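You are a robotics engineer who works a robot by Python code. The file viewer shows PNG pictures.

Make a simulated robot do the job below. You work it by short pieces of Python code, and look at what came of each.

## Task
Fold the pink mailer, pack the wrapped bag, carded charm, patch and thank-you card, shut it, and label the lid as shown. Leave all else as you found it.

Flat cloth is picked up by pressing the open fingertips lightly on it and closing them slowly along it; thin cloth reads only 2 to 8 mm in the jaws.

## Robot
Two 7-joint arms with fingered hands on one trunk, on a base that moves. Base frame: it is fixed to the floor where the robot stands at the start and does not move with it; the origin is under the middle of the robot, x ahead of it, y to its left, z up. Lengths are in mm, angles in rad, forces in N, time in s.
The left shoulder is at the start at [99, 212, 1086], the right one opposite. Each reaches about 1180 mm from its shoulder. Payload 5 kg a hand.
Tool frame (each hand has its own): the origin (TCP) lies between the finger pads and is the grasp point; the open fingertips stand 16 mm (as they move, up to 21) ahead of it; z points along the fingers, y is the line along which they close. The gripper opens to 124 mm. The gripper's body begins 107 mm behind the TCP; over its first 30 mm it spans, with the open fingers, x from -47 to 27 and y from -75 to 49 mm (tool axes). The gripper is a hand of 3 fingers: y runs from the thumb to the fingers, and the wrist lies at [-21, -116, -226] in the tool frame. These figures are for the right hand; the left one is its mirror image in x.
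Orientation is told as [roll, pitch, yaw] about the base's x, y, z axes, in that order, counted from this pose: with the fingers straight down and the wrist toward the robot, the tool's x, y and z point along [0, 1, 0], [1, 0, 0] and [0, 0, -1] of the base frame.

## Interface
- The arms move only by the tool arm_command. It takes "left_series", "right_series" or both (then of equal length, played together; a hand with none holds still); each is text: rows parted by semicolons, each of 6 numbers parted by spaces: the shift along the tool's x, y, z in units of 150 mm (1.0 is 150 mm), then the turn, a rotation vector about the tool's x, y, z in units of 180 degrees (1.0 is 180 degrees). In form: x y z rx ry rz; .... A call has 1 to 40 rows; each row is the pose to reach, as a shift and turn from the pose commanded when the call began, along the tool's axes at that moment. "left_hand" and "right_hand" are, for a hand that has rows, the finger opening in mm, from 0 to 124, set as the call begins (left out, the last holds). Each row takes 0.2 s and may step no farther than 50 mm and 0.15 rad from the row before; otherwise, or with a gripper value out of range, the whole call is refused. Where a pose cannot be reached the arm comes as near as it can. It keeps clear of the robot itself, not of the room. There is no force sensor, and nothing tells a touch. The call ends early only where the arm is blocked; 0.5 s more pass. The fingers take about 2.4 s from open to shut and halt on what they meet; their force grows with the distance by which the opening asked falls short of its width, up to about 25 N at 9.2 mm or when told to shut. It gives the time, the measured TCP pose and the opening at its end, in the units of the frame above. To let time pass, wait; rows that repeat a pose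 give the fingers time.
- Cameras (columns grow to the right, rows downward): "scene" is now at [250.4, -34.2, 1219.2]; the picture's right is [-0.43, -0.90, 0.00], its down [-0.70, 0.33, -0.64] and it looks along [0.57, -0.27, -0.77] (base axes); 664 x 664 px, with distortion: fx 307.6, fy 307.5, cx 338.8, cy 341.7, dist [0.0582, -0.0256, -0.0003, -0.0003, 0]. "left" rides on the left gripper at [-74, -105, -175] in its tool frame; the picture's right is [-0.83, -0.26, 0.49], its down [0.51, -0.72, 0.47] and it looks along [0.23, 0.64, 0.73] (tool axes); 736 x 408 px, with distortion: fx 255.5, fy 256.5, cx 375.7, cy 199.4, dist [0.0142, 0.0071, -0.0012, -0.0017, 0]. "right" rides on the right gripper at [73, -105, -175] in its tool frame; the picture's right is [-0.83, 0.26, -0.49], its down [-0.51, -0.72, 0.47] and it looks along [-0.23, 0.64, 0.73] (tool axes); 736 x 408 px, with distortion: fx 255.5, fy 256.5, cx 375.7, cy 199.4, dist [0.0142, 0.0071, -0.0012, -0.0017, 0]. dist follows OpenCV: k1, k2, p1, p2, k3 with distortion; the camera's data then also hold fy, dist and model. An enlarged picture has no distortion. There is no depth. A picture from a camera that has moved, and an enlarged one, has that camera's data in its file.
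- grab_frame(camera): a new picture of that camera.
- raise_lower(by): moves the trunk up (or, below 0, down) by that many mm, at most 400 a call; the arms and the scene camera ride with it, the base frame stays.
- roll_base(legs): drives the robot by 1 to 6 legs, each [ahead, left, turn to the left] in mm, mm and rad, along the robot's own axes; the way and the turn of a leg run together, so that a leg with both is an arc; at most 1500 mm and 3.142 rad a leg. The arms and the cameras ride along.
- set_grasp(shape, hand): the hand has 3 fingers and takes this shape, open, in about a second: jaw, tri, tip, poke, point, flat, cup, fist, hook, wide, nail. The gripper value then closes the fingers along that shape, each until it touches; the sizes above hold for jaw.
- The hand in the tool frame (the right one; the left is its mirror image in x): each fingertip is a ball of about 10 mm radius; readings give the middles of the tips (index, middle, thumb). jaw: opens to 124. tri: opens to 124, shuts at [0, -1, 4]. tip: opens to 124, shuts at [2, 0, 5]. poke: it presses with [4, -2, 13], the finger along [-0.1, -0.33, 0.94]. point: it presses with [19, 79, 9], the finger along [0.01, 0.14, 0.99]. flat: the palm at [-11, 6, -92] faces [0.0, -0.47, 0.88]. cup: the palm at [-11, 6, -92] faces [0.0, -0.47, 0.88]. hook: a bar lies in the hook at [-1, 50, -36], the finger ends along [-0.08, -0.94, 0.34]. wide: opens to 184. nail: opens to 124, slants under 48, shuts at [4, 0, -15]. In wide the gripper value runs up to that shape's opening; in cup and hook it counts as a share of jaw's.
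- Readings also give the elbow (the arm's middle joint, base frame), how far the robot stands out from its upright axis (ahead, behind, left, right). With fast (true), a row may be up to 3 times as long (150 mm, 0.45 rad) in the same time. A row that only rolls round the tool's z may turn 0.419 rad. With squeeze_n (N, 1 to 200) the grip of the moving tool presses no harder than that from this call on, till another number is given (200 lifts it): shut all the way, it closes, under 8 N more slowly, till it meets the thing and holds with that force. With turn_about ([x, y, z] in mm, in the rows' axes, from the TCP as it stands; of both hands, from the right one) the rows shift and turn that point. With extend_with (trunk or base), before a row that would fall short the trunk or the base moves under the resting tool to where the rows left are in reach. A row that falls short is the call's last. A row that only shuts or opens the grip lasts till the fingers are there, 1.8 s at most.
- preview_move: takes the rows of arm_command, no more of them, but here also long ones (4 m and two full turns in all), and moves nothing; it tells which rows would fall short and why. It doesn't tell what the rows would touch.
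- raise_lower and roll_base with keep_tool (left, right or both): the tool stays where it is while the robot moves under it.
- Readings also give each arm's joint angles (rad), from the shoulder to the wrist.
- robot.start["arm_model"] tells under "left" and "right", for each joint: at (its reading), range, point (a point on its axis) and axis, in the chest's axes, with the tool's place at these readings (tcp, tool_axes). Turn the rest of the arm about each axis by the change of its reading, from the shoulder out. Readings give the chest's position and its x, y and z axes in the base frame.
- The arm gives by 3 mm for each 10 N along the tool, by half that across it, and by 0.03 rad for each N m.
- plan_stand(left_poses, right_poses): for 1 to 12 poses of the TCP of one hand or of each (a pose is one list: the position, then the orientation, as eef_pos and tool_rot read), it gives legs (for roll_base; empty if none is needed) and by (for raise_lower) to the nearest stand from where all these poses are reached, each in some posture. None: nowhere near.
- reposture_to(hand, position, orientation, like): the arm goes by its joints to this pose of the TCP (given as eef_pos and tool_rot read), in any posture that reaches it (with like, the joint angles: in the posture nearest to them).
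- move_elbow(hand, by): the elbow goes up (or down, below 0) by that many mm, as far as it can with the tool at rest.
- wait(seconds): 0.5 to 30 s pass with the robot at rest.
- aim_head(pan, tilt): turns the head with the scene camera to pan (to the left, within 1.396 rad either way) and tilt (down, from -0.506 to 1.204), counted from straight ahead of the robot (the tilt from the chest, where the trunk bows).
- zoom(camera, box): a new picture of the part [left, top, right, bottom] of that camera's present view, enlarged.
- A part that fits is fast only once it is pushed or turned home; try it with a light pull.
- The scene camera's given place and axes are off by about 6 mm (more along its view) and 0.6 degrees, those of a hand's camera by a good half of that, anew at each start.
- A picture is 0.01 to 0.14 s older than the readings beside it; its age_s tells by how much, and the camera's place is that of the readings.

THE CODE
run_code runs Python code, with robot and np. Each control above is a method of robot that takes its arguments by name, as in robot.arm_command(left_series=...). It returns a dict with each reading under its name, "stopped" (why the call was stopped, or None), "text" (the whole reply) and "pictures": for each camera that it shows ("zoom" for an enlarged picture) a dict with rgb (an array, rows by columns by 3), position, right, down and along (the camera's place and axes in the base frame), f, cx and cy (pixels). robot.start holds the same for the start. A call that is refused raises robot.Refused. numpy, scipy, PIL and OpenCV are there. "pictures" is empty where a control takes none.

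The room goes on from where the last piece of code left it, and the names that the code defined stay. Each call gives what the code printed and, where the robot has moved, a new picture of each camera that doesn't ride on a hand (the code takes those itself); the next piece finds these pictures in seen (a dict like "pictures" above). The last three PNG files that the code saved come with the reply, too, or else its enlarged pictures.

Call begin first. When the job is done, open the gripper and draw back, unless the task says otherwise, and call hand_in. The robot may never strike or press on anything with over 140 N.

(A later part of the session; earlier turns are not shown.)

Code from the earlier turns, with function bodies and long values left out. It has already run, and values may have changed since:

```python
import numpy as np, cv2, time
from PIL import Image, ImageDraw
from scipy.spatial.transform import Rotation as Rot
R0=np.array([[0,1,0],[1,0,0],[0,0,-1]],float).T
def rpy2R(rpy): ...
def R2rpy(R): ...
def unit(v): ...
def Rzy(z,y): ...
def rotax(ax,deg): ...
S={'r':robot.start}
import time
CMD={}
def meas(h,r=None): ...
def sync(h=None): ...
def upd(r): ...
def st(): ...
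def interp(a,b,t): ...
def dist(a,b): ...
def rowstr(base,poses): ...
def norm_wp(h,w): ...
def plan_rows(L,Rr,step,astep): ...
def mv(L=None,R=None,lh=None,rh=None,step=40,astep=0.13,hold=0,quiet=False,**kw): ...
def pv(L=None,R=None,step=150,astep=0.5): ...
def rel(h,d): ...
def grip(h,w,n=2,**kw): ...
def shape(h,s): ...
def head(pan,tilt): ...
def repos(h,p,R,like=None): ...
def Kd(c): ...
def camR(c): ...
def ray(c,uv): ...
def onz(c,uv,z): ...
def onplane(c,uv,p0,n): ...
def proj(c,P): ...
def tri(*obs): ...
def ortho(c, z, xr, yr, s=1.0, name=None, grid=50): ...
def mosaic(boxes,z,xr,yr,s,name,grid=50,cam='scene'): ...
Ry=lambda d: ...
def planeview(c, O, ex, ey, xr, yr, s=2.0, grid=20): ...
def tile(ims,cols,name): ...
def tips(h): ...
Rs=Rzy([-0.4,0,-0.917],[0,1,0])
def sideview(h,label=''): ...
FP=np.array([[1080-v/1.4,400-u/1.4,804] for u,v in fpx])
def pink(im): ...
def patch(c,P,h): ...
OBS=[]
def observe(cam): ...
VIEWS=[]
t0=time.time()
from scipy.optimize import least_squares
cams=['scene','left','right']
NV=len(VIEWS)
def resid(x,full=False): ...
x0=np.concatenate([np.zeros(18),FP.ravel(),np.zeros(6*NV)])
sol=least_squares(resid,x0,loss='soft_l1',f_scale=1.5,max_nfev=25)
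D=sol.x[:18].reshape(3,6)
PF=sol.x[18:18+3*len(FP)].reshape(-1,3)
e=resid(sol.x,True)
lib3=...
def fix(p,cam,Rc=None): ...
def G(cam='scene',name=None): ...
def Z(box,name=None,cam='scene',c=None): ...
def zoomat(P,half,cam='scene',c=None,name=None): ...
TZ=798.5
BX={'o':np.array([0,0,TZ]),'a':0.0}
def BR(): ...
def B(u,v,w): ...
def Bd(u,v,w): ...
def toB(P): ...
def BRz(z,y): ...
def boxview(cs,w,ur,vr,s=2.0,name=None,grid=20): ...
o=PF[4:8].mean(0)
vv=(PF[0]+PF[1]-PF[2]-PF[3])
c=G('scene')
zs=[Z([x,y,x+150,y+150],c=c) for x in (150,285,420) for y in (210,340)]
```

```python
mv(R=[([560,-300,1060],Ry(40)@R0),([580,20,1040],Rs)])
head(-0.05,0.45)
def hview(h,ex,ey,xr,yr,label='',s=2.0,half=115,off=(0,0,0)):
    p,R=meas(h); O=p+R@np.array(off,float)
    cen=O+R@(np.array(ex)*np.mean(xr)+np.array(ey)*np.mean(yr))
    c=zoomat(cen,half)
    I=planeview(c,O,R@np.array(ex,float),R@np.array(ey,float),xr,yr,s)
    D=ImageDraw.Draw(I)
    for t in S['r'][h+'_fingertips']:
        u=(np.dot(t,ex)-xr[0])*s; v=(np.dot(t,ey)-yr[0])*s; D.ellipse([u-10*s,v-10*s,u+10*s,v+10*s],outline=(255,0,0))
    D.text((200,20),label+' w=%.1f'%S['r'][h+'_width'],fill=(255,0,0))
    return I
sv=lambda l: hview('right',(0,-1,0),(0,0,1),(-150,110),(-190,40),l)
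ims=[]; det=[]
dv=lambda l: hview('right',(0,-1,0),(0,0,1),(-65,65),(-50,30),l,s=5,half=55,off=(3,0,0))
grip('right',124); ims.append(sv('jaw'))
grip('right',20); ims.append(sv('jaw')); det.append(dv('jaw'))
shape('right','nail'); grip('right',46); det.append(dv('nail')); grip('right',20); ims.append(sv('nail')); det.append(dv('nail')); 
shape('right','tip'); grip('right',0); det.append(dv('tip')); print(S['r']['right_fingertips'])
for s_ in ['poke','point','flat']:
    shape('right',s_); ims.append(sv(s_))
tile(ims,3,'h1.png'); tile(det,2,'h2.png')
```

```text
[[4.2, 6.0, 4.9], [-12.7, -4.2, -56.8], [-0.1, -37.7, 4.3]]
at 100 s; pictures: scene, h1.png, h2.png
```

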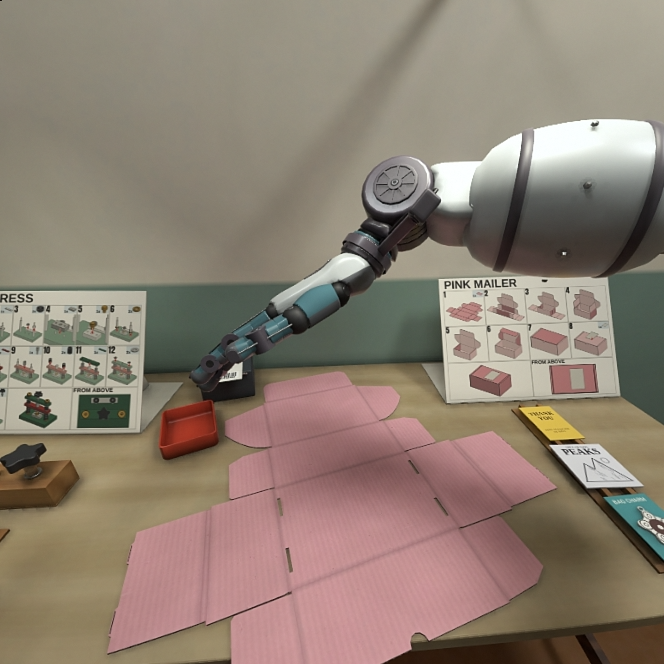

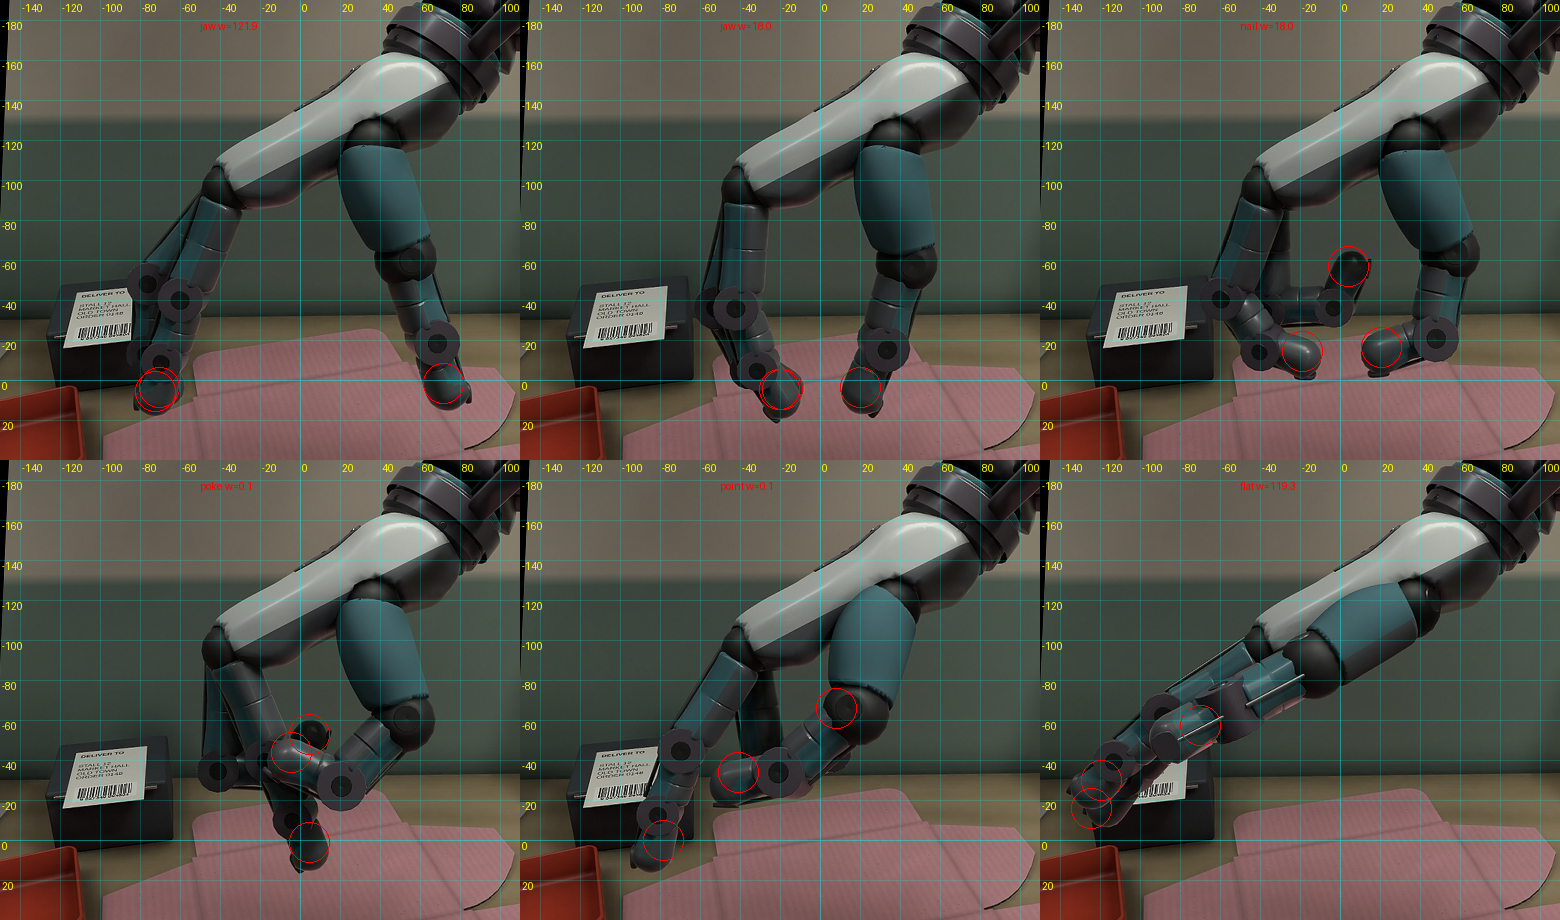

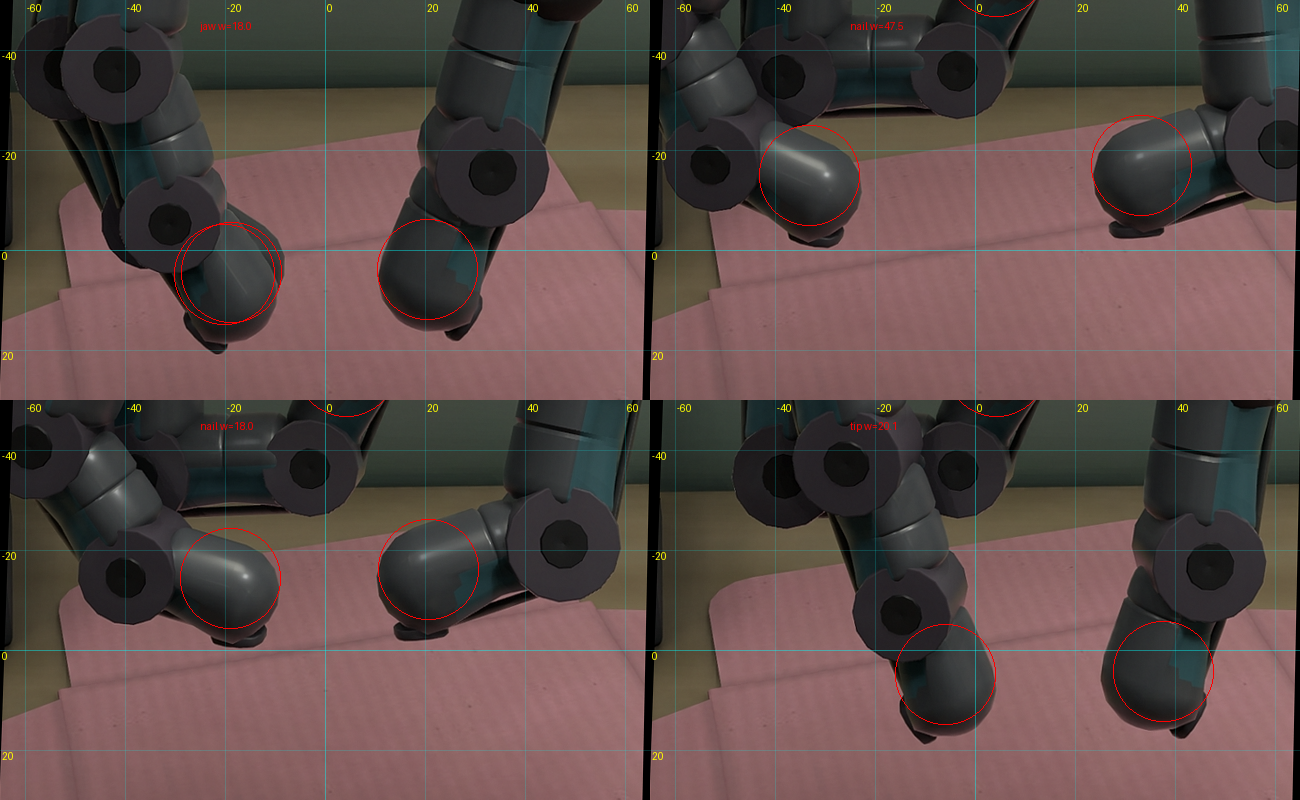

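```python
lib4=r'''
def _mir(P): return [(u,-v) for u,v in P]
_ear=[(81,125.5),(81,194),(85,198.3),(156.6,198.3),(169,174),(173,125.5)]
_wing=[(177,117.5),(178.5,134),(184,150),(194,166),(208,180),(223,193),(241,205),(288,205),(319,117.5)]
_out=[(-78.5,128.5),(-78.5,226),(78.5,226),(78.5,128.5)]
_sp=[(-75,226),(-75,232.3),(75,232.3),(75,226)]
_in=[(-75,232.3),(-72,326.7),(-55,326.7),(-53,329.5),(-29,329.5),(-27,326.7),(27,326.7),(29,329.5),(53,329.5),(55,326.7),(72,326.7),(75,232.3)]
# name: (parent, point on the hinge, axis about which a positive angle folds inward, outline)
PAN={'floor':(None,None,None,[(-78,-128.5),(-78,128.5),(78,128.5),(78,-128.5)]),
 'F':('floor',(-78,0),(0,1),[(-78,-125.5),(-78,125.5),(-175,125.5),(-175,11),(-165,5),(-165,-5),(-175,-11),(-175,-125.5)]),
 'B':('floor',(78,0),(0,-1),[(78,-125.5),(78,125.5),(174.5,125.5),(174.5,-125.5)]),
 'lid':('B',(174.5,0),(0,-1),[(174.5,-117.5),(174.5,117.5),(325.5,117.5),(325.5,-117.5)]),
 'tuck':('lid',(325.5,0),(0,-1),[(325.5,-112.5),(325.5,112.5),(385,112.5),(399,107),(406,92),(406,-92),(399,-107),(385,-112.5)])}
for s_,sg in (('L',1),('R',-1)):
    m=(lambda P:P) if sg>0 else _mir
    PAN['eF'+s_]=('F',(0,125.5*sg),(sg,0),m([(-u,v) for u,v in _ear]))
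    PAN['eB'+s_]=('B',(0,125.5*sg),(sg,0),m(_ear))
    PAN['w'+s_]=('lid',(0,117.5*sg),(sg,0),m(_wing))
    PAN['o'+s_]=('floor',(0,128.5*sg),(sg,0),m(_out))
    PAN['s'+s_]=('o'+s_,(0,226*sg),(sg,0),m(_sp))
    PAN['i'+s_]=('s'+s_,(0,232.3*sg),(sg,0),m(_in))
ANG={k:0.0 for k in PAN}
HW=1.4
def panT(n,A=None):
    # rotation and shift from the flat layout (u,v,normal) into the box frame
    A=ANG if A is None else {**ANG,**A}
    par,pt,ax,_=PAN[n]
    if par is None: return np.eye(3),np.array([0,0,HW])
    Rp,tp=panT(par,A); Rh=rotax([ax[0],ax[1],0],A[n]); p=np.array([pt[0],pt[1],0.])
    return Rp@Rh, tp+Rp@(p-Rh@p)
def pp(n,u,v,h=0,A=None):
    R,t=panT(n,A); return B(*(R@np.array([u,v,h],float)+t))
def outline(n,A=None,h=0): return np.array([pp(n,u,v,h,A) for u,v in PAN[n][3]])
def polydist(Q,poly):
    poly=np.array(poly,float); a=poly; b=np.roll(poly,-1,0); e=b-a
    t=np.clip(((Q[:,None]-a)*e).sum(-1)/(e*e).sum(-1),0,1)
    d=np.linalg.norm(Q[:,None]-a-t[...,None]*e,axis=-1).min(1)
    c=((a[:,1]>Q[:,1:2])!=(b[:,1]>Q[:,1:2]))&(Q[:,0:1]<e[:,0]*(Q[:,1:2]-a[:,1])/np.where(e[:,1]==0,1e-9,e[:,1])+a[:,0])
    return np.where(c.sum(1)%2==1,0,d)
def handmodel(h,sh,w):
    L=lambda a,b,t:[tuple(np.array(p)*(1-t)+np.array(q)*t) for p,q in zip(a,b)]
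    K=(10,40,-97,13); M=(-16,40,-97,13); T=(5,-38,-118,20)
    fold=[M,(-14,38,-35,11),(-13,3,-36,11),(-13,-4,-56,10)]
    if sh in('jaw','tri','tip'):
        t=(w-18)/104
        ind=L([K,(9,42,-36,11.5),(8,31,-5,11),(8,19.5,5.5,11)],[K,(9,60,-40,11.5),(9,70,-9,11),(9,71,5,11)],t)
        mid=L([M,(-16,50,-36,11.5),(-16,35,-5,11),(-15,19.5,5.5,11)],[M,(-16,76,-48,11.5),(-16,80,-13,11),(-16,72,5,11)],t)
        th=L([T,(2,-40,-75,19),(1,-43,-57,15),(0,-33,-16,12),(0,-20.5,4.5,11)],[T,(2,-48,-77,19),(1,-55,-60,15),(0,-69,-18,12),(0,-73,3,11)],t)
        if sh=='tip': mid=fold; ind=[(p[0]-4*(i>0),)+tuple(p[1:]) for i,p in enumerate(ind)]
    elif sh=='wide':
        t=(w-122)/31
        ind=L([K,(9,60,-40,11.5),(9,70,-9,11),(9,71,5,11)],[K,(9,88,-61,11.5),(9,102,-32,11),(8,99,-18,11)],t)
        mid=L([M,(-16,76,-48,11.5),(-16,80,-13,11),(-16,72,5,11)],[M,(-16,94,-70,11.5),(-16,106,-35,11),(-15,100,-16,11)],t)
        th=L([T,(2,-48,-77,19),(1,-55,-60,15),(0,-69,-18,12),(0,-73,3,11)],[T,(4,-52,-78,19),(5,-60,-60,15),(8,-87,-26,12),(10,-100,-12,11)],t)
    elif sh=='nail':
        t=(w-18)/29.6
        ind=L([K,(7,60,-41,11.5),(5,40,-14,10),(5,19,-14,10.5)],[K,(7,67,-47,11.5),(5,53,-17,10),(5,33,-15,10.5)],t); mid=fold
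        th=L([T,(4,-50,-78,19),(3,-57,-62,15),(3,-48,-21,11.5),(3,-20.5,-16,11)],[T,(4,-53,-79,19),(3,-61,-64,15),(3,-61,-21,11.5),(3,-33,-17,11)],t)
    elif sh=='poke':
        ind=[K,(6,20,-38,11.5),(4,8,-9,11),(4,2,4,11)]; mid=fold; th=[T,(6,-46,-76,19),(8,-53,-60,15),(11,-20,-27,12),(14,3,-45,10)]
    elif sh=='point':
        ind=[K,(15,70,-45,11.5),(18,81,-13,11),(20,84,2,11)]; mid=fold; th=[T,(15,-22,-80,19),(18,-18,-62,15),(22,21,-34,12),(24,41,-33,11)]
    elif sh=='flat':
        ind=[K,(13,90,-62,11.5),(15,113,-40,11),(16,120,-29,11)]; mid=[M,(-15,92,-62,11.5),(-15,116,-36,11),(-15,125,-18,11)]; th=[T,(25,0,-97,19),(32,15,-88,15),(45,52,-66,12),(52,72,-56,11)]
    chains={'index':ind,'middle':mid,'thumb':th,'palm':[(8,34,-100,15),(5,-50,-142,22)],'palm2':[(-21,34,-100,15),(-15,-50,-142,22)],
      'wrist':[(-10,-72,-162,34),(-18,-98,-198,36),(-21,-116,-226,52)],'cam':[(73,-105,-175,26),(35,-105,-190,14)]}
    P=[];Rr=[];N=[]
    for k,ch in chains.items():
        ch=np.array(ch,float)
        for a,b in zip(ch[:-1],ch[1:]):
            for t in np.linspace(0,1,max(2,int(np.linalg.norm(b[:3]-a[:3])/7)+1)):
                q=a+(b-a)*t; P.append(q[:3]); Rr.append(q[3]); N.append(k)
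    P=np.array(P)
    if h=='left': P[:,0]*=-1
    return P,np.array(Rr),N
def handpts(h,pose,sh=None,w=None):
    sh=sh or S['r'][h+'_shape']; w=S['r'][h+'_width'] if w is None else w
    P,r,N=handmodel(h,sh,w); return pose[0]+P@pose[1].T,r,N
TEDGE=440.0
def clear(h,pose,sh=None,w=None,A=None,lim=12,other=None):
    P,r,N=handpts(h,pose,sh,w); Pb=toB(P); out={}
    for n in PAN:
        R,t=panT(n,A); Q=(Pb-t)@R
        d=np.hypot(polydist(Q[:,:2],PAN[n][3]),Q[:,2])-r-1.4; i=d.argmin()
        if d[i]<lim: out[n]=(round(float(d[i]),1),N[i])
    d=np.hypot(np.maximum(TEDGE-P[:,0],0),np.maximum(P[:,2]-TZ,0))-r; i=d.argmin()
    if d[i]<lim: out['table']=(round(float(d[i]),1),N[i])
    if other is not None:
        P2,r2,N2=handpts(*other); d=np.linalg.norm(P[:,None]-P2[None],axis=-1)-r[:,None]-r2[None]; i=np.unravel_index(d.argmin(),d.shape)
        if d[i]<30: out['other']=(round(float(d[i]),1),N[i[0]],N2[i[1]])
    return out
def overlay(c,name=None,A=None,only=None,pts=None,scale=1):
    I=Image.fromarray(c['rgb'])
    if scale!=1: I=I.resize((int(I.width*scale),int(I.height*scale)),Image.BICUBIC)
    D=ImageDraw.Draw(I,'RGBA')
    for n in (only or PAN):
        O=outline(n,A); O=np.vstack([O,O[:1]])
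        Q=np.vstack([np.linspace(a,b,6) for a,b in zip(O[:-1],O[1:])])
        Xc=(Q-c['position'])@camR(c).T
        if Xc[:,2].min()<10: continue
        D.line([tuple((p+0.5)*scale-0.5) for p in proj(c,Q)],fill=(0,255,255,200),width=1)
    if pts is not None:
        for p in proj(c,pts)*scale: D.ellipse([p[0]-3,p[1]-3,p[0]+3,p[1]+3],outline=(255,255,0,255))
    if name: I.save(name)
    return I
def at(Pw,R,off): return (np.array(Pw,float)-R@np.array(off,float),R)
def base(legs,**kw):
    r=upd(robot.roll_base(legs=[[float(v) for v in l] for l in legs],**kw))
    if r['stopped']: print('STOPPED',r['stopped'])
    sync(); return r
def trunk(by,**kw):
    r=upd(robot.raise_lower(by=by,**kw))
    if r['stopped']: print('STOPPED',r['stopped'])
    sync(); return r
def wait(s): return upd(robot.wait(seconds=s))
'''
open('/workdir/lib4.py','w').write(lib4); exec(lib4)
shape('right','jaw'); grip('right',100)
mv(R=[([560,-300,1060],Ry(60)@R0)])
head(0,0.9); c=G('scene'); overlay(c,'o.png',scale=2)
print(onz(c,(100,437),TZ), onz(c,(600,420),TZ))
```

```text
[427.514 331.45  798.5  ] [ 447.05  -357.935  798.5  ]
at 106 s; pictures: scene, o.png
```

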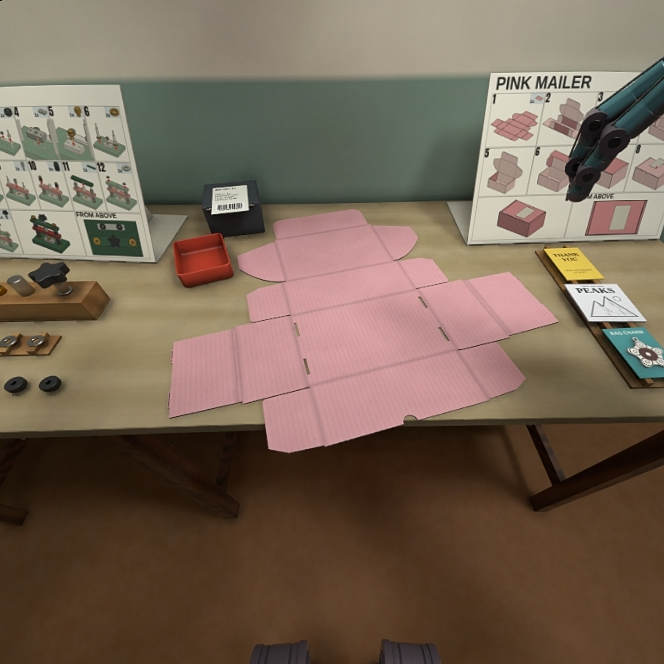

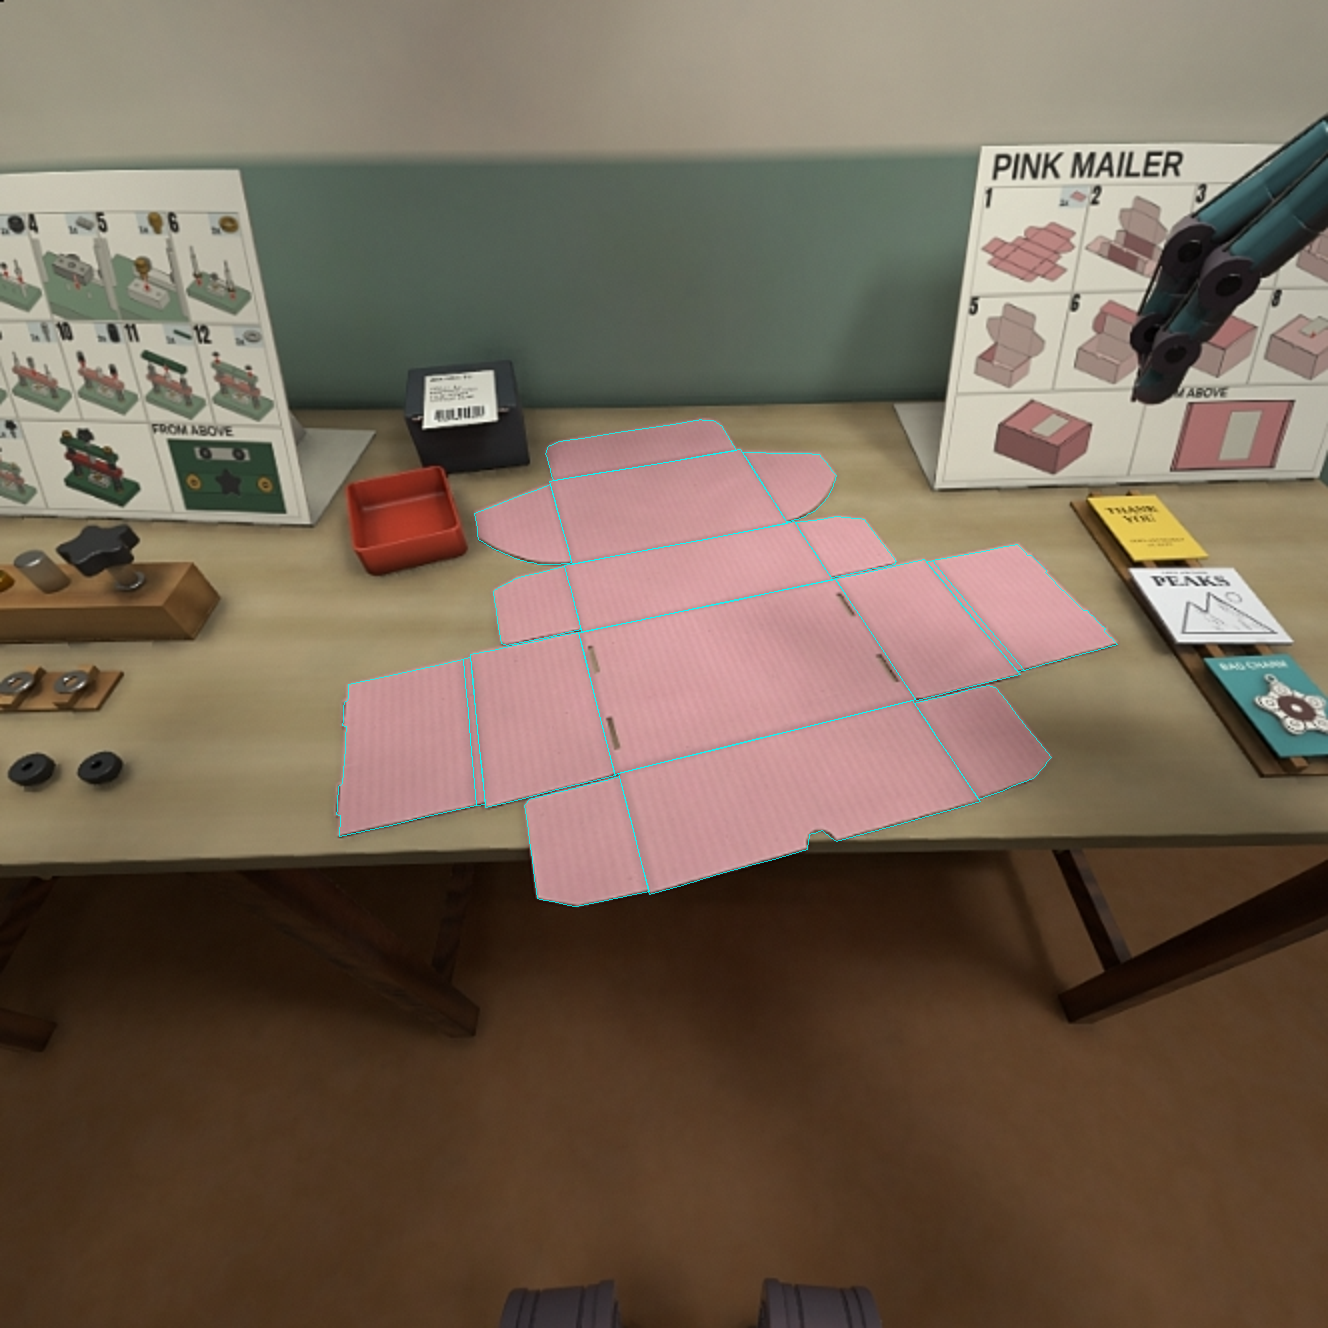

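```python
lib5=r'''
def hR(yaw,tilt=0,lean=0):
    # hand pose in the box frame: yaw of tool y from +u; tilt: fingers swing toward +y; lean: about tool y
    return BR()@rotax([0,0,1],yaw)@rotax([0,1,0],-tilt)@rotax([1,0,0],lean)@R0
def mirx(h,p):
    p=np.array(p,float); 
    if h=='left': p[0]*=-1
    return p
def touch(h,sh,w,R,off,n,u,v,side,A=None,gap=0,parts=None):
    # pose with tool point off over (u,v) of panel n; side -1: outer face, +1: inner face; the nearest part of the hand just touches
    Rp,t=panT(n,A); nrm=BR()@Rp[:,2]*side
    p,_=at(pp(n,u,v,side*12.4,A),R,off)
    for it in range(4):
        P,r,N=handpts(h,(p,R),sh,w); Q=(toB(P)-t)@Rp; pd=polydist(Q[:,:2],PAN[n][3])
        ok=pd<r
        if parts: ok&=np.array([k in parts for k in N])
        if not ok.any(): break
        d=(Q[ok,2]*side-1.4-np.sqrt(r[ok]**2-pd[ok]**2)).min()
        p=p+nrm*(gap-d)
    return p,R
def level(R,a,b):
    d=R@(np.array(b,float)-np.array(a,float)); hz=d.copy(); hz[2]=0
    ax=np.cross(d,hz)
    if np.linalg.norm(ax)<1e-9: return R
    return rotax(ax,np.degrees(np.arccos(np.clip(unit(d)@unit(hz),-1,1))))@R
def up(pose,d): return (pose[0]+np.array([0,0,d]),pose[1])
def sh_(pose,u=0,v=0,w=0): return (pose[0]+Bd(u,v,w),pose[1])
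'''
open('/workdir/lib5.py','w').write(lib5); exec(lib5)
print(S['r']['right_fingertips'],S['r']['right_width'],S['r']['right_shape'])
Rh=level(hR(75,0,15),(-16,60,5),(0,-61,3))
print(Rh.round(2))
HOLD=touch('right','jaw',100,Rh,(0,0,4),'floor',-25,-25,1)
print(toB(HOLD[0]),clear('right',HOLD,'jaw',100,{'F':125}))
path=[]
for th,v,tilt in [(0,100,20),(10,100,20),(20,90,18),(35,70,14),(50,55,10),(65,50,6),(80,50,2),(95,50,0),(110,50,-5),(120,50,-8)]:
    P=touch('left','flat',0,hR(-15,tilt),(-16,120,-29),'F',-162 if th<15 else -155,v,-1,{'F':th}); path.append(P)
    print(th,P[0].round(),clear('left',P,'flat',0,{'F':th},other=('right',HOLD,'jaw',100)))
print(pv(R=[up(HOLD,100),HOLD]))
pre=sh_(path[0],-50,0,-6)
print(pv(L=[up(pre,150),pre]+path))
```

```text
[[7.7, 59.7, 5.2], [-15.6, 59.9, 5.0], [0.0, -60.3, 4.4]] 101.3 jaw
[[-0.97 -0.01 -0.25]
 [-0.03  1.    0.04]
 [ 0.25  0.05 -0.97]]
[-24.072 -25.446  20.062] {'floor': (-0.0, 'thumb'), 'F': (-15.6, 'thumb'), 'table': (2.8, 'thumb')}
0 [325.  19. 709.] {'F': (-0.1, 'index'), 'eFL': (-2.6, 'middle'), 'table': (-6.8, 'middle')}
10 [323.  18. 727.] {'F': (-0.2, 'index'), 'eFL': (-3.0, 'middle'), 'table': (-4.8, 'middle')}
20 [329.  10. 741.] {'F': (-0.0, 'middle'), 'eFL': (0.2, 'middle'), 'table': (-11.0, 'middle')}
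35 [336.  -7. 772.] {'F': (-0.0, 'middle'), 'eFL': (10.9, 'middle'), 'table': (9.8, 'middle')}
50 [346. -19. 797.] {'F': (0.0, 'middle')}
65 [356. -21. 820.] {'F': (-0.0, 'middle')}
80 [368. -17. 838.] {'F': (0.0, 'middle')}
95 [383. -12. 850.] {'F': (0.0, 'middle')}
110 [400.  -7. 863.] {'F': (0.0, 'middle')}
120 [413.  -3. 869.] {'F': (-0.0, 'middle')}
every row is in reach
right fingertips at the last pose, as now bent (base frame): [[584.0, -18.0, 820.0], [606.0, -18.0, 814.0], [594.0, -139.0, 813.0]]
left hand would fall short: row 1, 2, 3, 4, 5, 6, 7, 8, 9, 10, 11, 12, 13, 14, 15 (row 1: joint 4 at its end (1 is at the shoulder); short by 72.0 mm and 0.052 rad; the last pose is in reach with the trunk moved by 200.0 mm; with extend_with the robot looks for a place from which the rows are in reach)
left fingertips at the last pose, as now bent (base frame): [[482.0, -11.0, 855.0], [483.0, 14.0, 854.0], [341.0, -4.0, 877.0]]
at 106 s; pictures: scene
```

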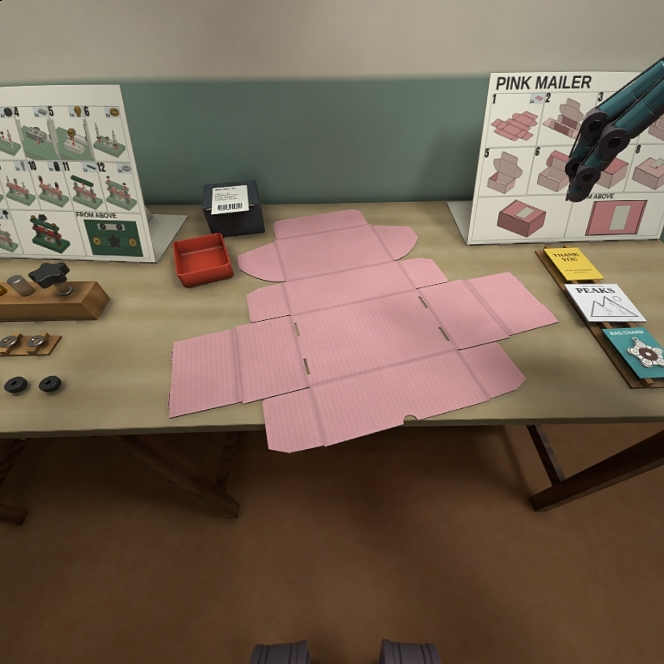

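```python
trunk(200); st()
r=S['r']; print(r['chest position'],r['chest axes'],r['stands out'],r['head pan, tilt'])
c=G('scene'); print(c['position'])
print(pv(L=[up(pre,150),pre]+path))
print(pv(R=[up(HOLD,100),HOLD]))
print(pv(R=[([900,-200,900],R0),([900,-200,815],R0)]))
```

```text
left p [ 480.7  420.  1280.5] z [-0.  0. -1.] y [ 1. -0. -0.] w 123.7 jaw err [0. 0. 0.] 0.0 elb [  34.  687. 1337.] q [ 1.4   1.7  -0.44  2.3   1.61 -1.42  0.67]
right p [ 559.8 -299.3 1258.1] z [-0.  0. -1.] y [0.5  0.87 0.  ] w 101.3 jaw err [0. 0. 0.] 0.0 elb [ 156. -658. 1431.] q [-0.01  1.9   0.7   2.05  2.22 -1.06 -0.44]
clock 109.2 base [0.4, 1.1, 0.001] trunk [-474.0, 90.0]
[43.8, 0.5, 1289.6] [[0.9188, 0.0, -0.3947], [0.0001, 1.0, 0.0001], [0.3947, -0.0001, 0.9188]] [630.0, 260.0, 774.0, 749.0] [-0.002, 0.899]
[ 198.123    3.639 1425.952]
left hand would fall short: row 1, 2, 3, 4, 5, 6, 7, 8, 9, 10, 11, 12, 13, 14, 15, 16 (row 1: joint 4 at its end (1 is at the shoulder); short by 39.0 mm and 0.017 rad; another posture of the arm reaches the last pose; with extend_with the robot looks for a place from which the rows are in reach)
left fingertips at the last pose, as now bent (base frame): [[484.0, -11.0, 855.0], [485.0, 14.0, 853.0], [343.0, -4.0, 876.0]]
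every row is in reach
right fingertips at the last pose, as now bent (base frame): [[587.0, -20.0, 821.0], [609.0, -20.0, 815.0], [596.0, -141.0, 814.0]]
every row is in reach
right fingertips at the last pose, as now bent (base frame): [[962.0, -195.0, 814.0], [962.0, -218.0, 814.0], [841.0, -202.0, 815.0]]
at 109 s; pictures: scene
```

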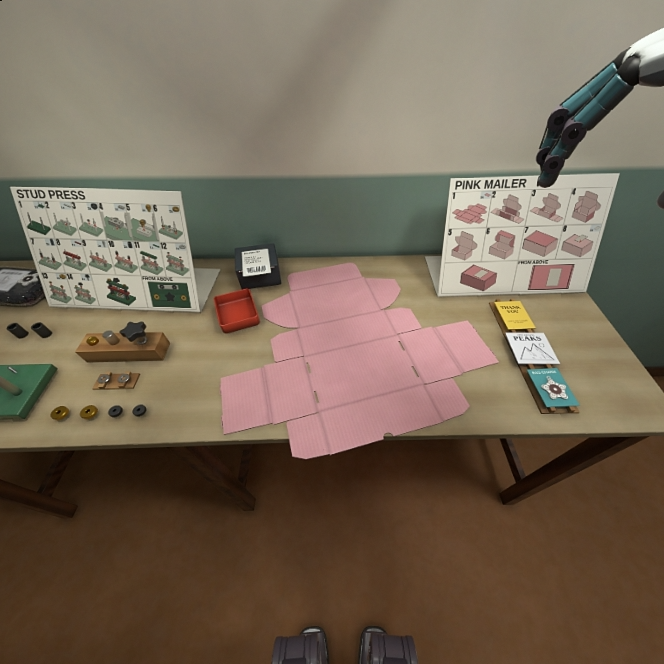

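```python
base([[-120,-30,0]])
grip('right',124)
RL=level(hR(-35),(4,72,5),(0,-72,2.5)); RR=level(hR(35),(-4,72,5),(0,-72,2.5))
PL=(B(0,150,2.8+16),RL); PR=(B(0,-150,2.8+16),RR)
print(pv(L=[up(PL,150),PL])); print(pv(R=[up(PR,150),PR]))
mv(L=[up(PL,150),up(PL,12)],R=[up(PR,150),up(PR,12)]); st()
for dz in [6,4,2,0,-2]:
    mv(L=[up(PL,dz)],R=[up(PR,dz)],hold=1)
    print(dz,[( (meas(h)[0]-CMD[h][0]).round(1), toB(tips(h))[:,2].round(1)) for h in ('left','right')], S['r']['left_width'],S['r']['right_width'])
```

```text
every row is in reach
left fingertips at the last pose, as now bent (base frame): [[634.0, 64.0, 815.0], [643.0, 88.0, 814.0], [502.0, 120.0, 814.0]]
every row is in reach
right fingertips at the last pose, as now bent (base frame): [[689.0, -132.0, 815.0], [708.0, -148.0, 814.0], [604.0, -249.0, 815.0]]
left p [566.8  96.8 829.5] z [ 0.02 -0.01 -1.  ] y [ 0.95 -0.32  0.02] w 123.8 jaw err [-3.2  0.5  0.2] 0.3 elb [ 182.  496. 1019.] q [ 1.09  0.78 -0.97  1.96  0.59 -1.17  0.68]
right p [ 649.7 -193.9  828.7] z [ 0.01  0.02 -1.  ] y [0.63 0.77 0.02] w 117.6 jaw err [-1.8 -1.5 -0.6] 0.3 elb [ 331. -511. 1337.] q [-0.96  2.48  0.71  1.6   2.08 -0.2  -0.38]
clock 120.3 base [-121.1, -27.0, -0.004] trunk [-473.0, 91.0]
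6 [(array([ 0.4, -1.3, -0.4]), array([22.1, 20.9, 21.2])), (array([-0.4, -1.6, -0.9]), array([21.5, 20.7, 20.9]))] 123.8 117.6
4 [(array([-0.7, -2.1,  1. ]), array([21.5, 20.3, 20.6])), (array([ 0.2, -0.4, -0.8]), array([19.6, 18.8, 19. ]))] 123.8 117.6
2 [(array([-0.6, -0. ,  0. ]), array([18.5, 17.3, 17.6])), (array([-1.5, -0.8, -0.6]), array([17.8, 17. , 17.2]))] 123.8 117.6
0 [(array([-1. , -0. ,  0.1]), array([16.6, 15.4, 15.7])), (array([-1.3, -0. ,  0.5]), array([16.9, 16.1, 16.3]))] 123.8 117.6
-2 [(array([ 0.1, -0.7,  1.1]), array([15.8, 14.6, 14.6])), (array([-0.7, -1.3,  2.7]), array([17.5, 16.8, 16.1]))] 123.8 117.6
at 124 s; pictures: scene
```

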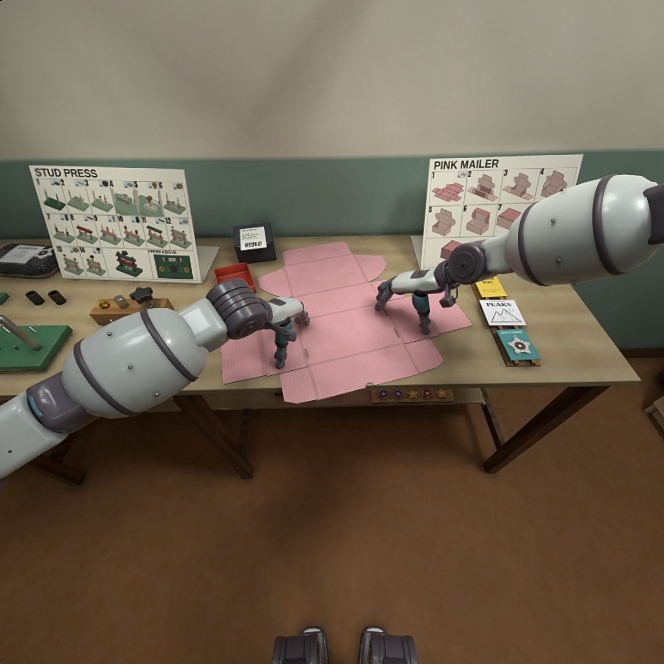

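```python
def moved(pose,o0,o1,da,t=1):
    Rz=rotax([0,0,1],da*t); return (o0+(o1-o0)*t+Rz@(pose[0]-o0),Rz@pose[1])
o0=BX['o'].copy(); o1=np.array([548,-35,TZ]); da=1.6-BX['a']
mv(L=[up(PL,-2.5)],R=[up(PR,-1.5)])
L0,Rr0=CMD['left'],CMD['right']
ts=np.linspace(0,1,15)[1:]
mv(L=[moved(L0,o0,o1,da,t) for t in ts],R=[moved(Rr0,o0,o1,da,t) for t in ts])
BX['o']=o1; BX['a']+=da
st()
c=G('scene'); z=zoomat(B(60,0,0),160,c=c); overlay(z,'o.png',scale=1.5)
```

```text
left p [543.7 113.9 816.7] z [ 0.02 -0.01 -1.  ] y [ 0.84 -0.54  0.02] w 114.9 jaw err [-0.1 -1.   1.9] 0.6 elb [ 162.  530. 1037.] q [ 1.09  0.88 -1.    1.97  0.77 -0.99  0.42]
right p [ 551.6 -185.1  818.1] z [ 0.02  0.02 -1.  ] y [0.8  0.59 0.02] w 121.6 jaw err [-0.6 -0.2  2.3] 0.5 elb [ 277. -583. 1297.] q [-1.05  2.29  0.87  1.94  0.7  -0.46  1.03]
clock 129.3 base [-121.1, -27.0, -0.004] trunk [-473.0, 91.0]
at 130 s; pictures: scene, o.png
```

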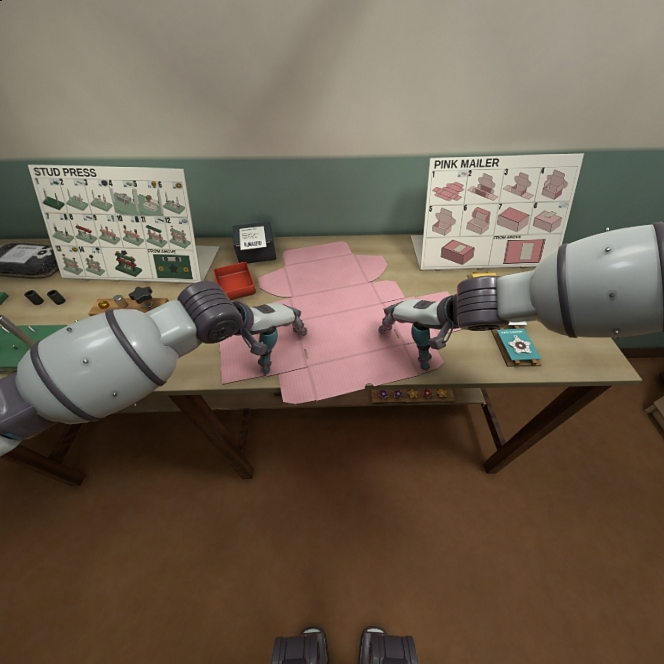

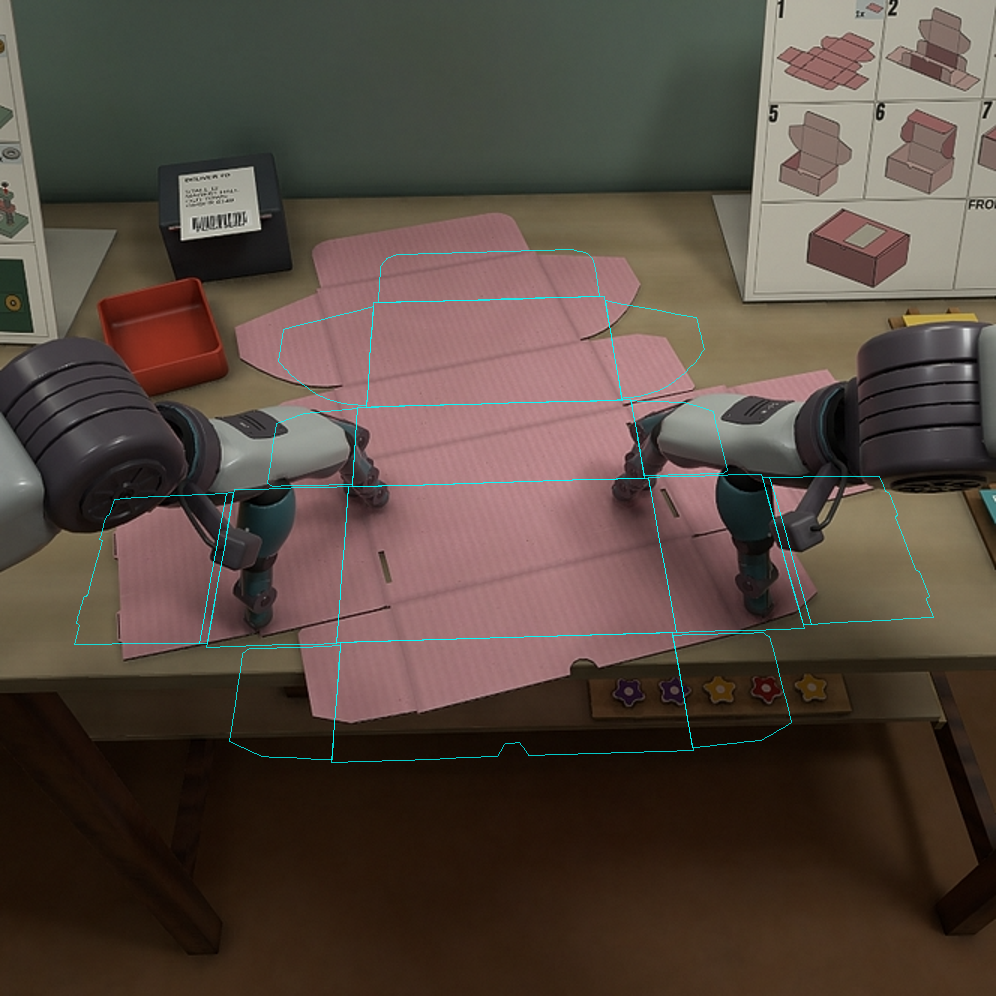

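```python
mv(L=[rel('left',[0,0,120])],R=[rel('right',[0,0,120])])
BX['o']=o0; BX['a']-=da
mv(L=[rel('left',[-60,250,100])],R=[rel('right',[0,-150,100])])
lib6=r'''
def clear(h,pose,sh=None,w=None,A=None,lim=12,other=None):
    P,r,N=handpts(h,pose,sh,w); Pb=toB(P); out={}
    for n in PAN:
        R,t=panT(n,A); Q=(Pb-t)@R
        d=np.hypot(polydist(Q[:,:2],PAN[n][3]),Q[:,2])-r-1.4; i=d.argmin()
        if d[i]<lim: out[n]=(round(float(d[i]),1),N[i])
    d=np.hypot(np.maximum(436.5-0.028*P[:,1]-P[:,0],0),np.maximum(P[:,2]-TZ,0))-r; i=d.argmin()
    if d[i]<lim: out['table']=(round(float(d[i]),1),N[i])
    if other is not None:
        P2,r2,N2=handpts(*other); d=np.linalg.norm(P[:,None]-P2[None],axis=-1)-r[:,None]-r2[None]; i=np.unravel_index(d.argmin(),d.shape)
        if d[i]<30: out['other']=(round(float(d[i]),1),N[i[0]],N2[i[1]])
    return out
def look(name='o.png',P=None,half=150,cam='scene',scale=1.5,A=None,only=None,ov=True):
    c=G(cam); z=zoomat(B(30,0,40) if P is None else P,half,cam=cam,c=c)
    if ov: overlay(z,name,A=A,only=only,scale=scale)
    elif name: Image.fromarray(z['rgb']).save(name)
    return z
'''
open('/workdir/lib6.py','w').write(lib6); exec(lib6)
z=look(half=170)
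for lean in (-20,0,20):
    P=touch('left','flat',0,hR(0,20,lean),(-16,120,-29),'F',-163,112,-1,{'F':0}); print(lean,clear('left',P,'flat',0,{'F':0}))
```

```text
-20 {'F': (-0.1, 'index'), 'eFL': (2.3, 'index'), 'table': (-3.7, 'middle')}
0 {'F': (-0.2, 'index'), 'eFL': (1.7, 'middle'), 'table': (1.0, 'middle')}
20 {'F': (-0.2, 'index'), 'eFL': (-5.4, 'middle'), 'table': (1.6, 'index')}
at 135 s; pictures: scene, o.png
```

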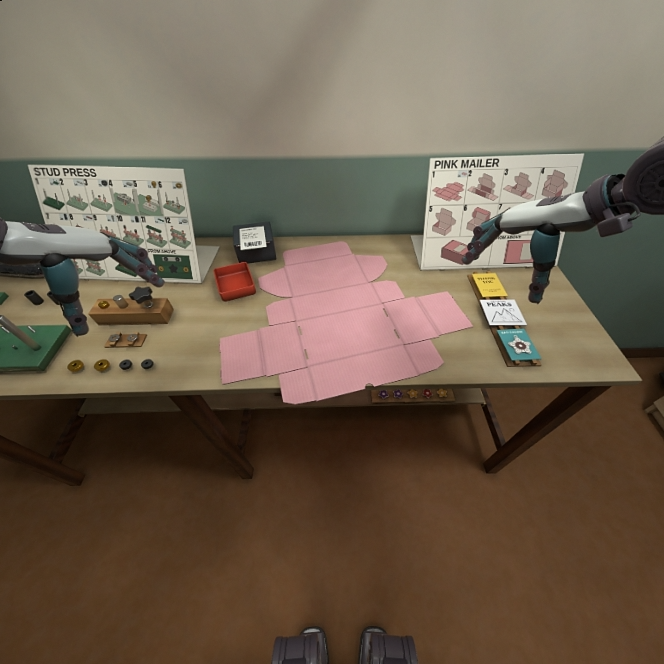

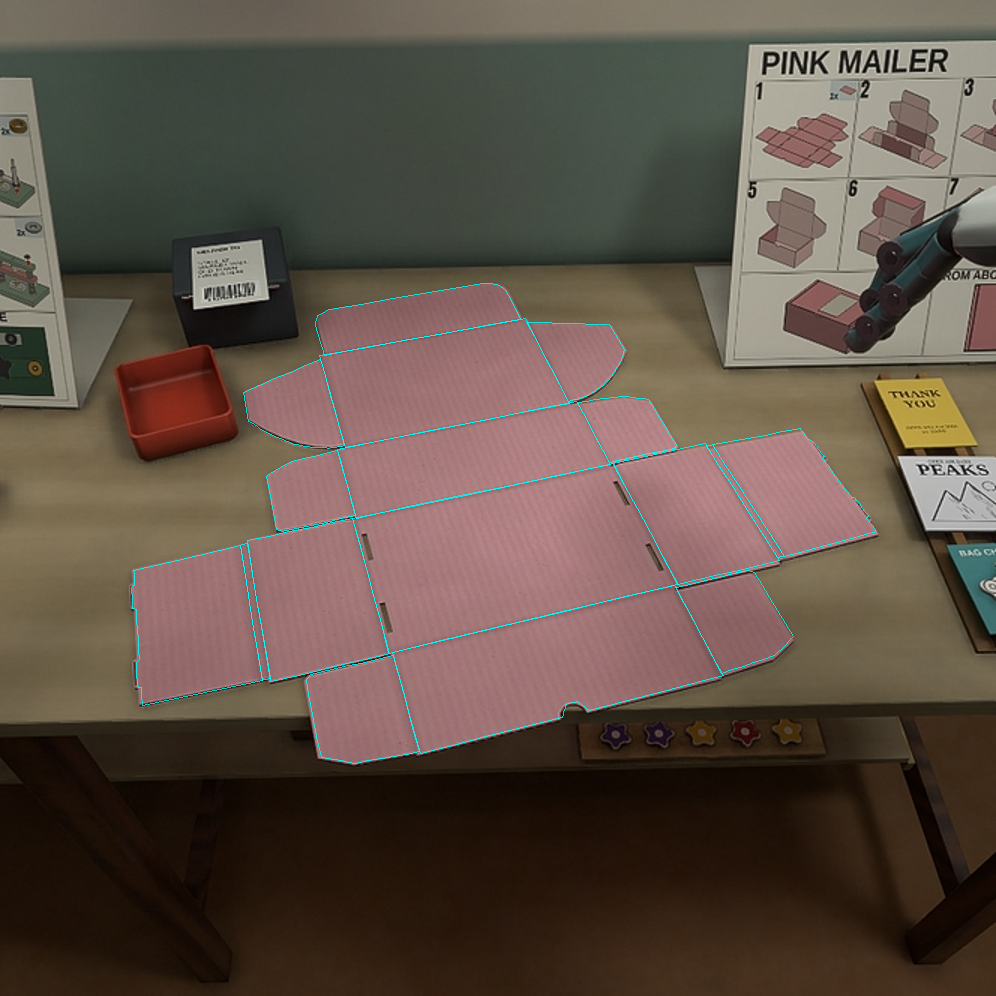

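```python
Rh=level(hR(75,0,15),(-16,60,5),(0,-61,3))
HOLD=touch('right','jaw',100,Rh,(0,0,4),'floor',-20,-10,1,gap=-2.5)
path=[]
for th,u,v,yaw,tilt in [(0,-166,113,0,24),(8,-166,113,0,24),(16,-166,110,0,22),(26,-164,100,0,20),(38,-160,85,-3,16),(50,-157,70,-6,12),(65,-155,60,-10,8),(80,-155,55,-12,4),(90,-155,55,-12,0)]:
    P=touch('left','flat',0,hR(yaw,tilt,-4),(-16,120,-29),'F',u,v,-1,{'F':th}); path.append(P)
    print(th,P[0].round(),clear('left',P,'flat',0,{'F':th},other=('right',HOLD,'jaw',100)))
pre=sh_(path[0],-45,0,-8)
print(pv(L=[(up(pre,200)[0]+np.array([0,100,0]),pre[1]),pre]+path))
print(pv(R=[up(HOLD,100),HOLD]))
```

```text
0 [323.   3. 704.] {'F': (-0.0, 'index'), 'eFL': (2.8, 'middle'), 'table': (2.5, 'middle')}
8 [321.   2. 718.] {'F': (-0.0, 'index'), 'eFL': (3.1, 'middle'), 'table': (4.0, 'middle')}
16 [320.  -1. 736.] {'F': (-0.1, 'index'), 'eFL': (2.5, 'middle'), 'table': (3.1, 'middle')}
26 [325. -10. 755.] {'F': (-0.0, 'index'), 'eFL': (1.9, 'middle'), 'table': (5.7, 'middle')}
38 [335. -17. 778.] {'F': (0.0, 'index'), 'eFL': (3.0, 'middle')}
50 [346. -24. 797.] {'F': (-0.0, 'middle')}
65 [357. -22. 816.] {'F': (-0.0, 'middle')}
80 [369. -20. 834.] {'F': (0.0, 'middle')}
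90 [377. -17. 847.] {'F': (-0.0, 'middle')}
left hand would fall short: row 2, 3, 4, 5, 6, 7, 8, 9, 10, 11, 12, 13 (row 2: joint 4 at its end (1 is at the shoulder); short by 98.0 mm and 0.244 rad; another posture of the arm reaches the last pose; with extend_with the robot looks for a place from which the rows are in reach)
left fingertips at the last pose, as now bent (base frame): [[449.0, -22.0, 844.0], [448.0, 3.0, 841.0], [306.0, -22.0, 845.0]]
right hand would fall short: row 3, 4 (row 3: joint 1, 2 at its end (1 is at the shoulder); short by 6.0 mm and 0.017 rad; another posture of the arm reaches the last pose; with extend_with the robot looks for a place from which the rows are in reach)
right fingertips at the last pose, as now bent (base frame): [[584.0, 7.0, 819.0], [607.0, 8.0, 813.0], [594.0, -136.0, 811.0]]
at 137 s; pictures: scene
```

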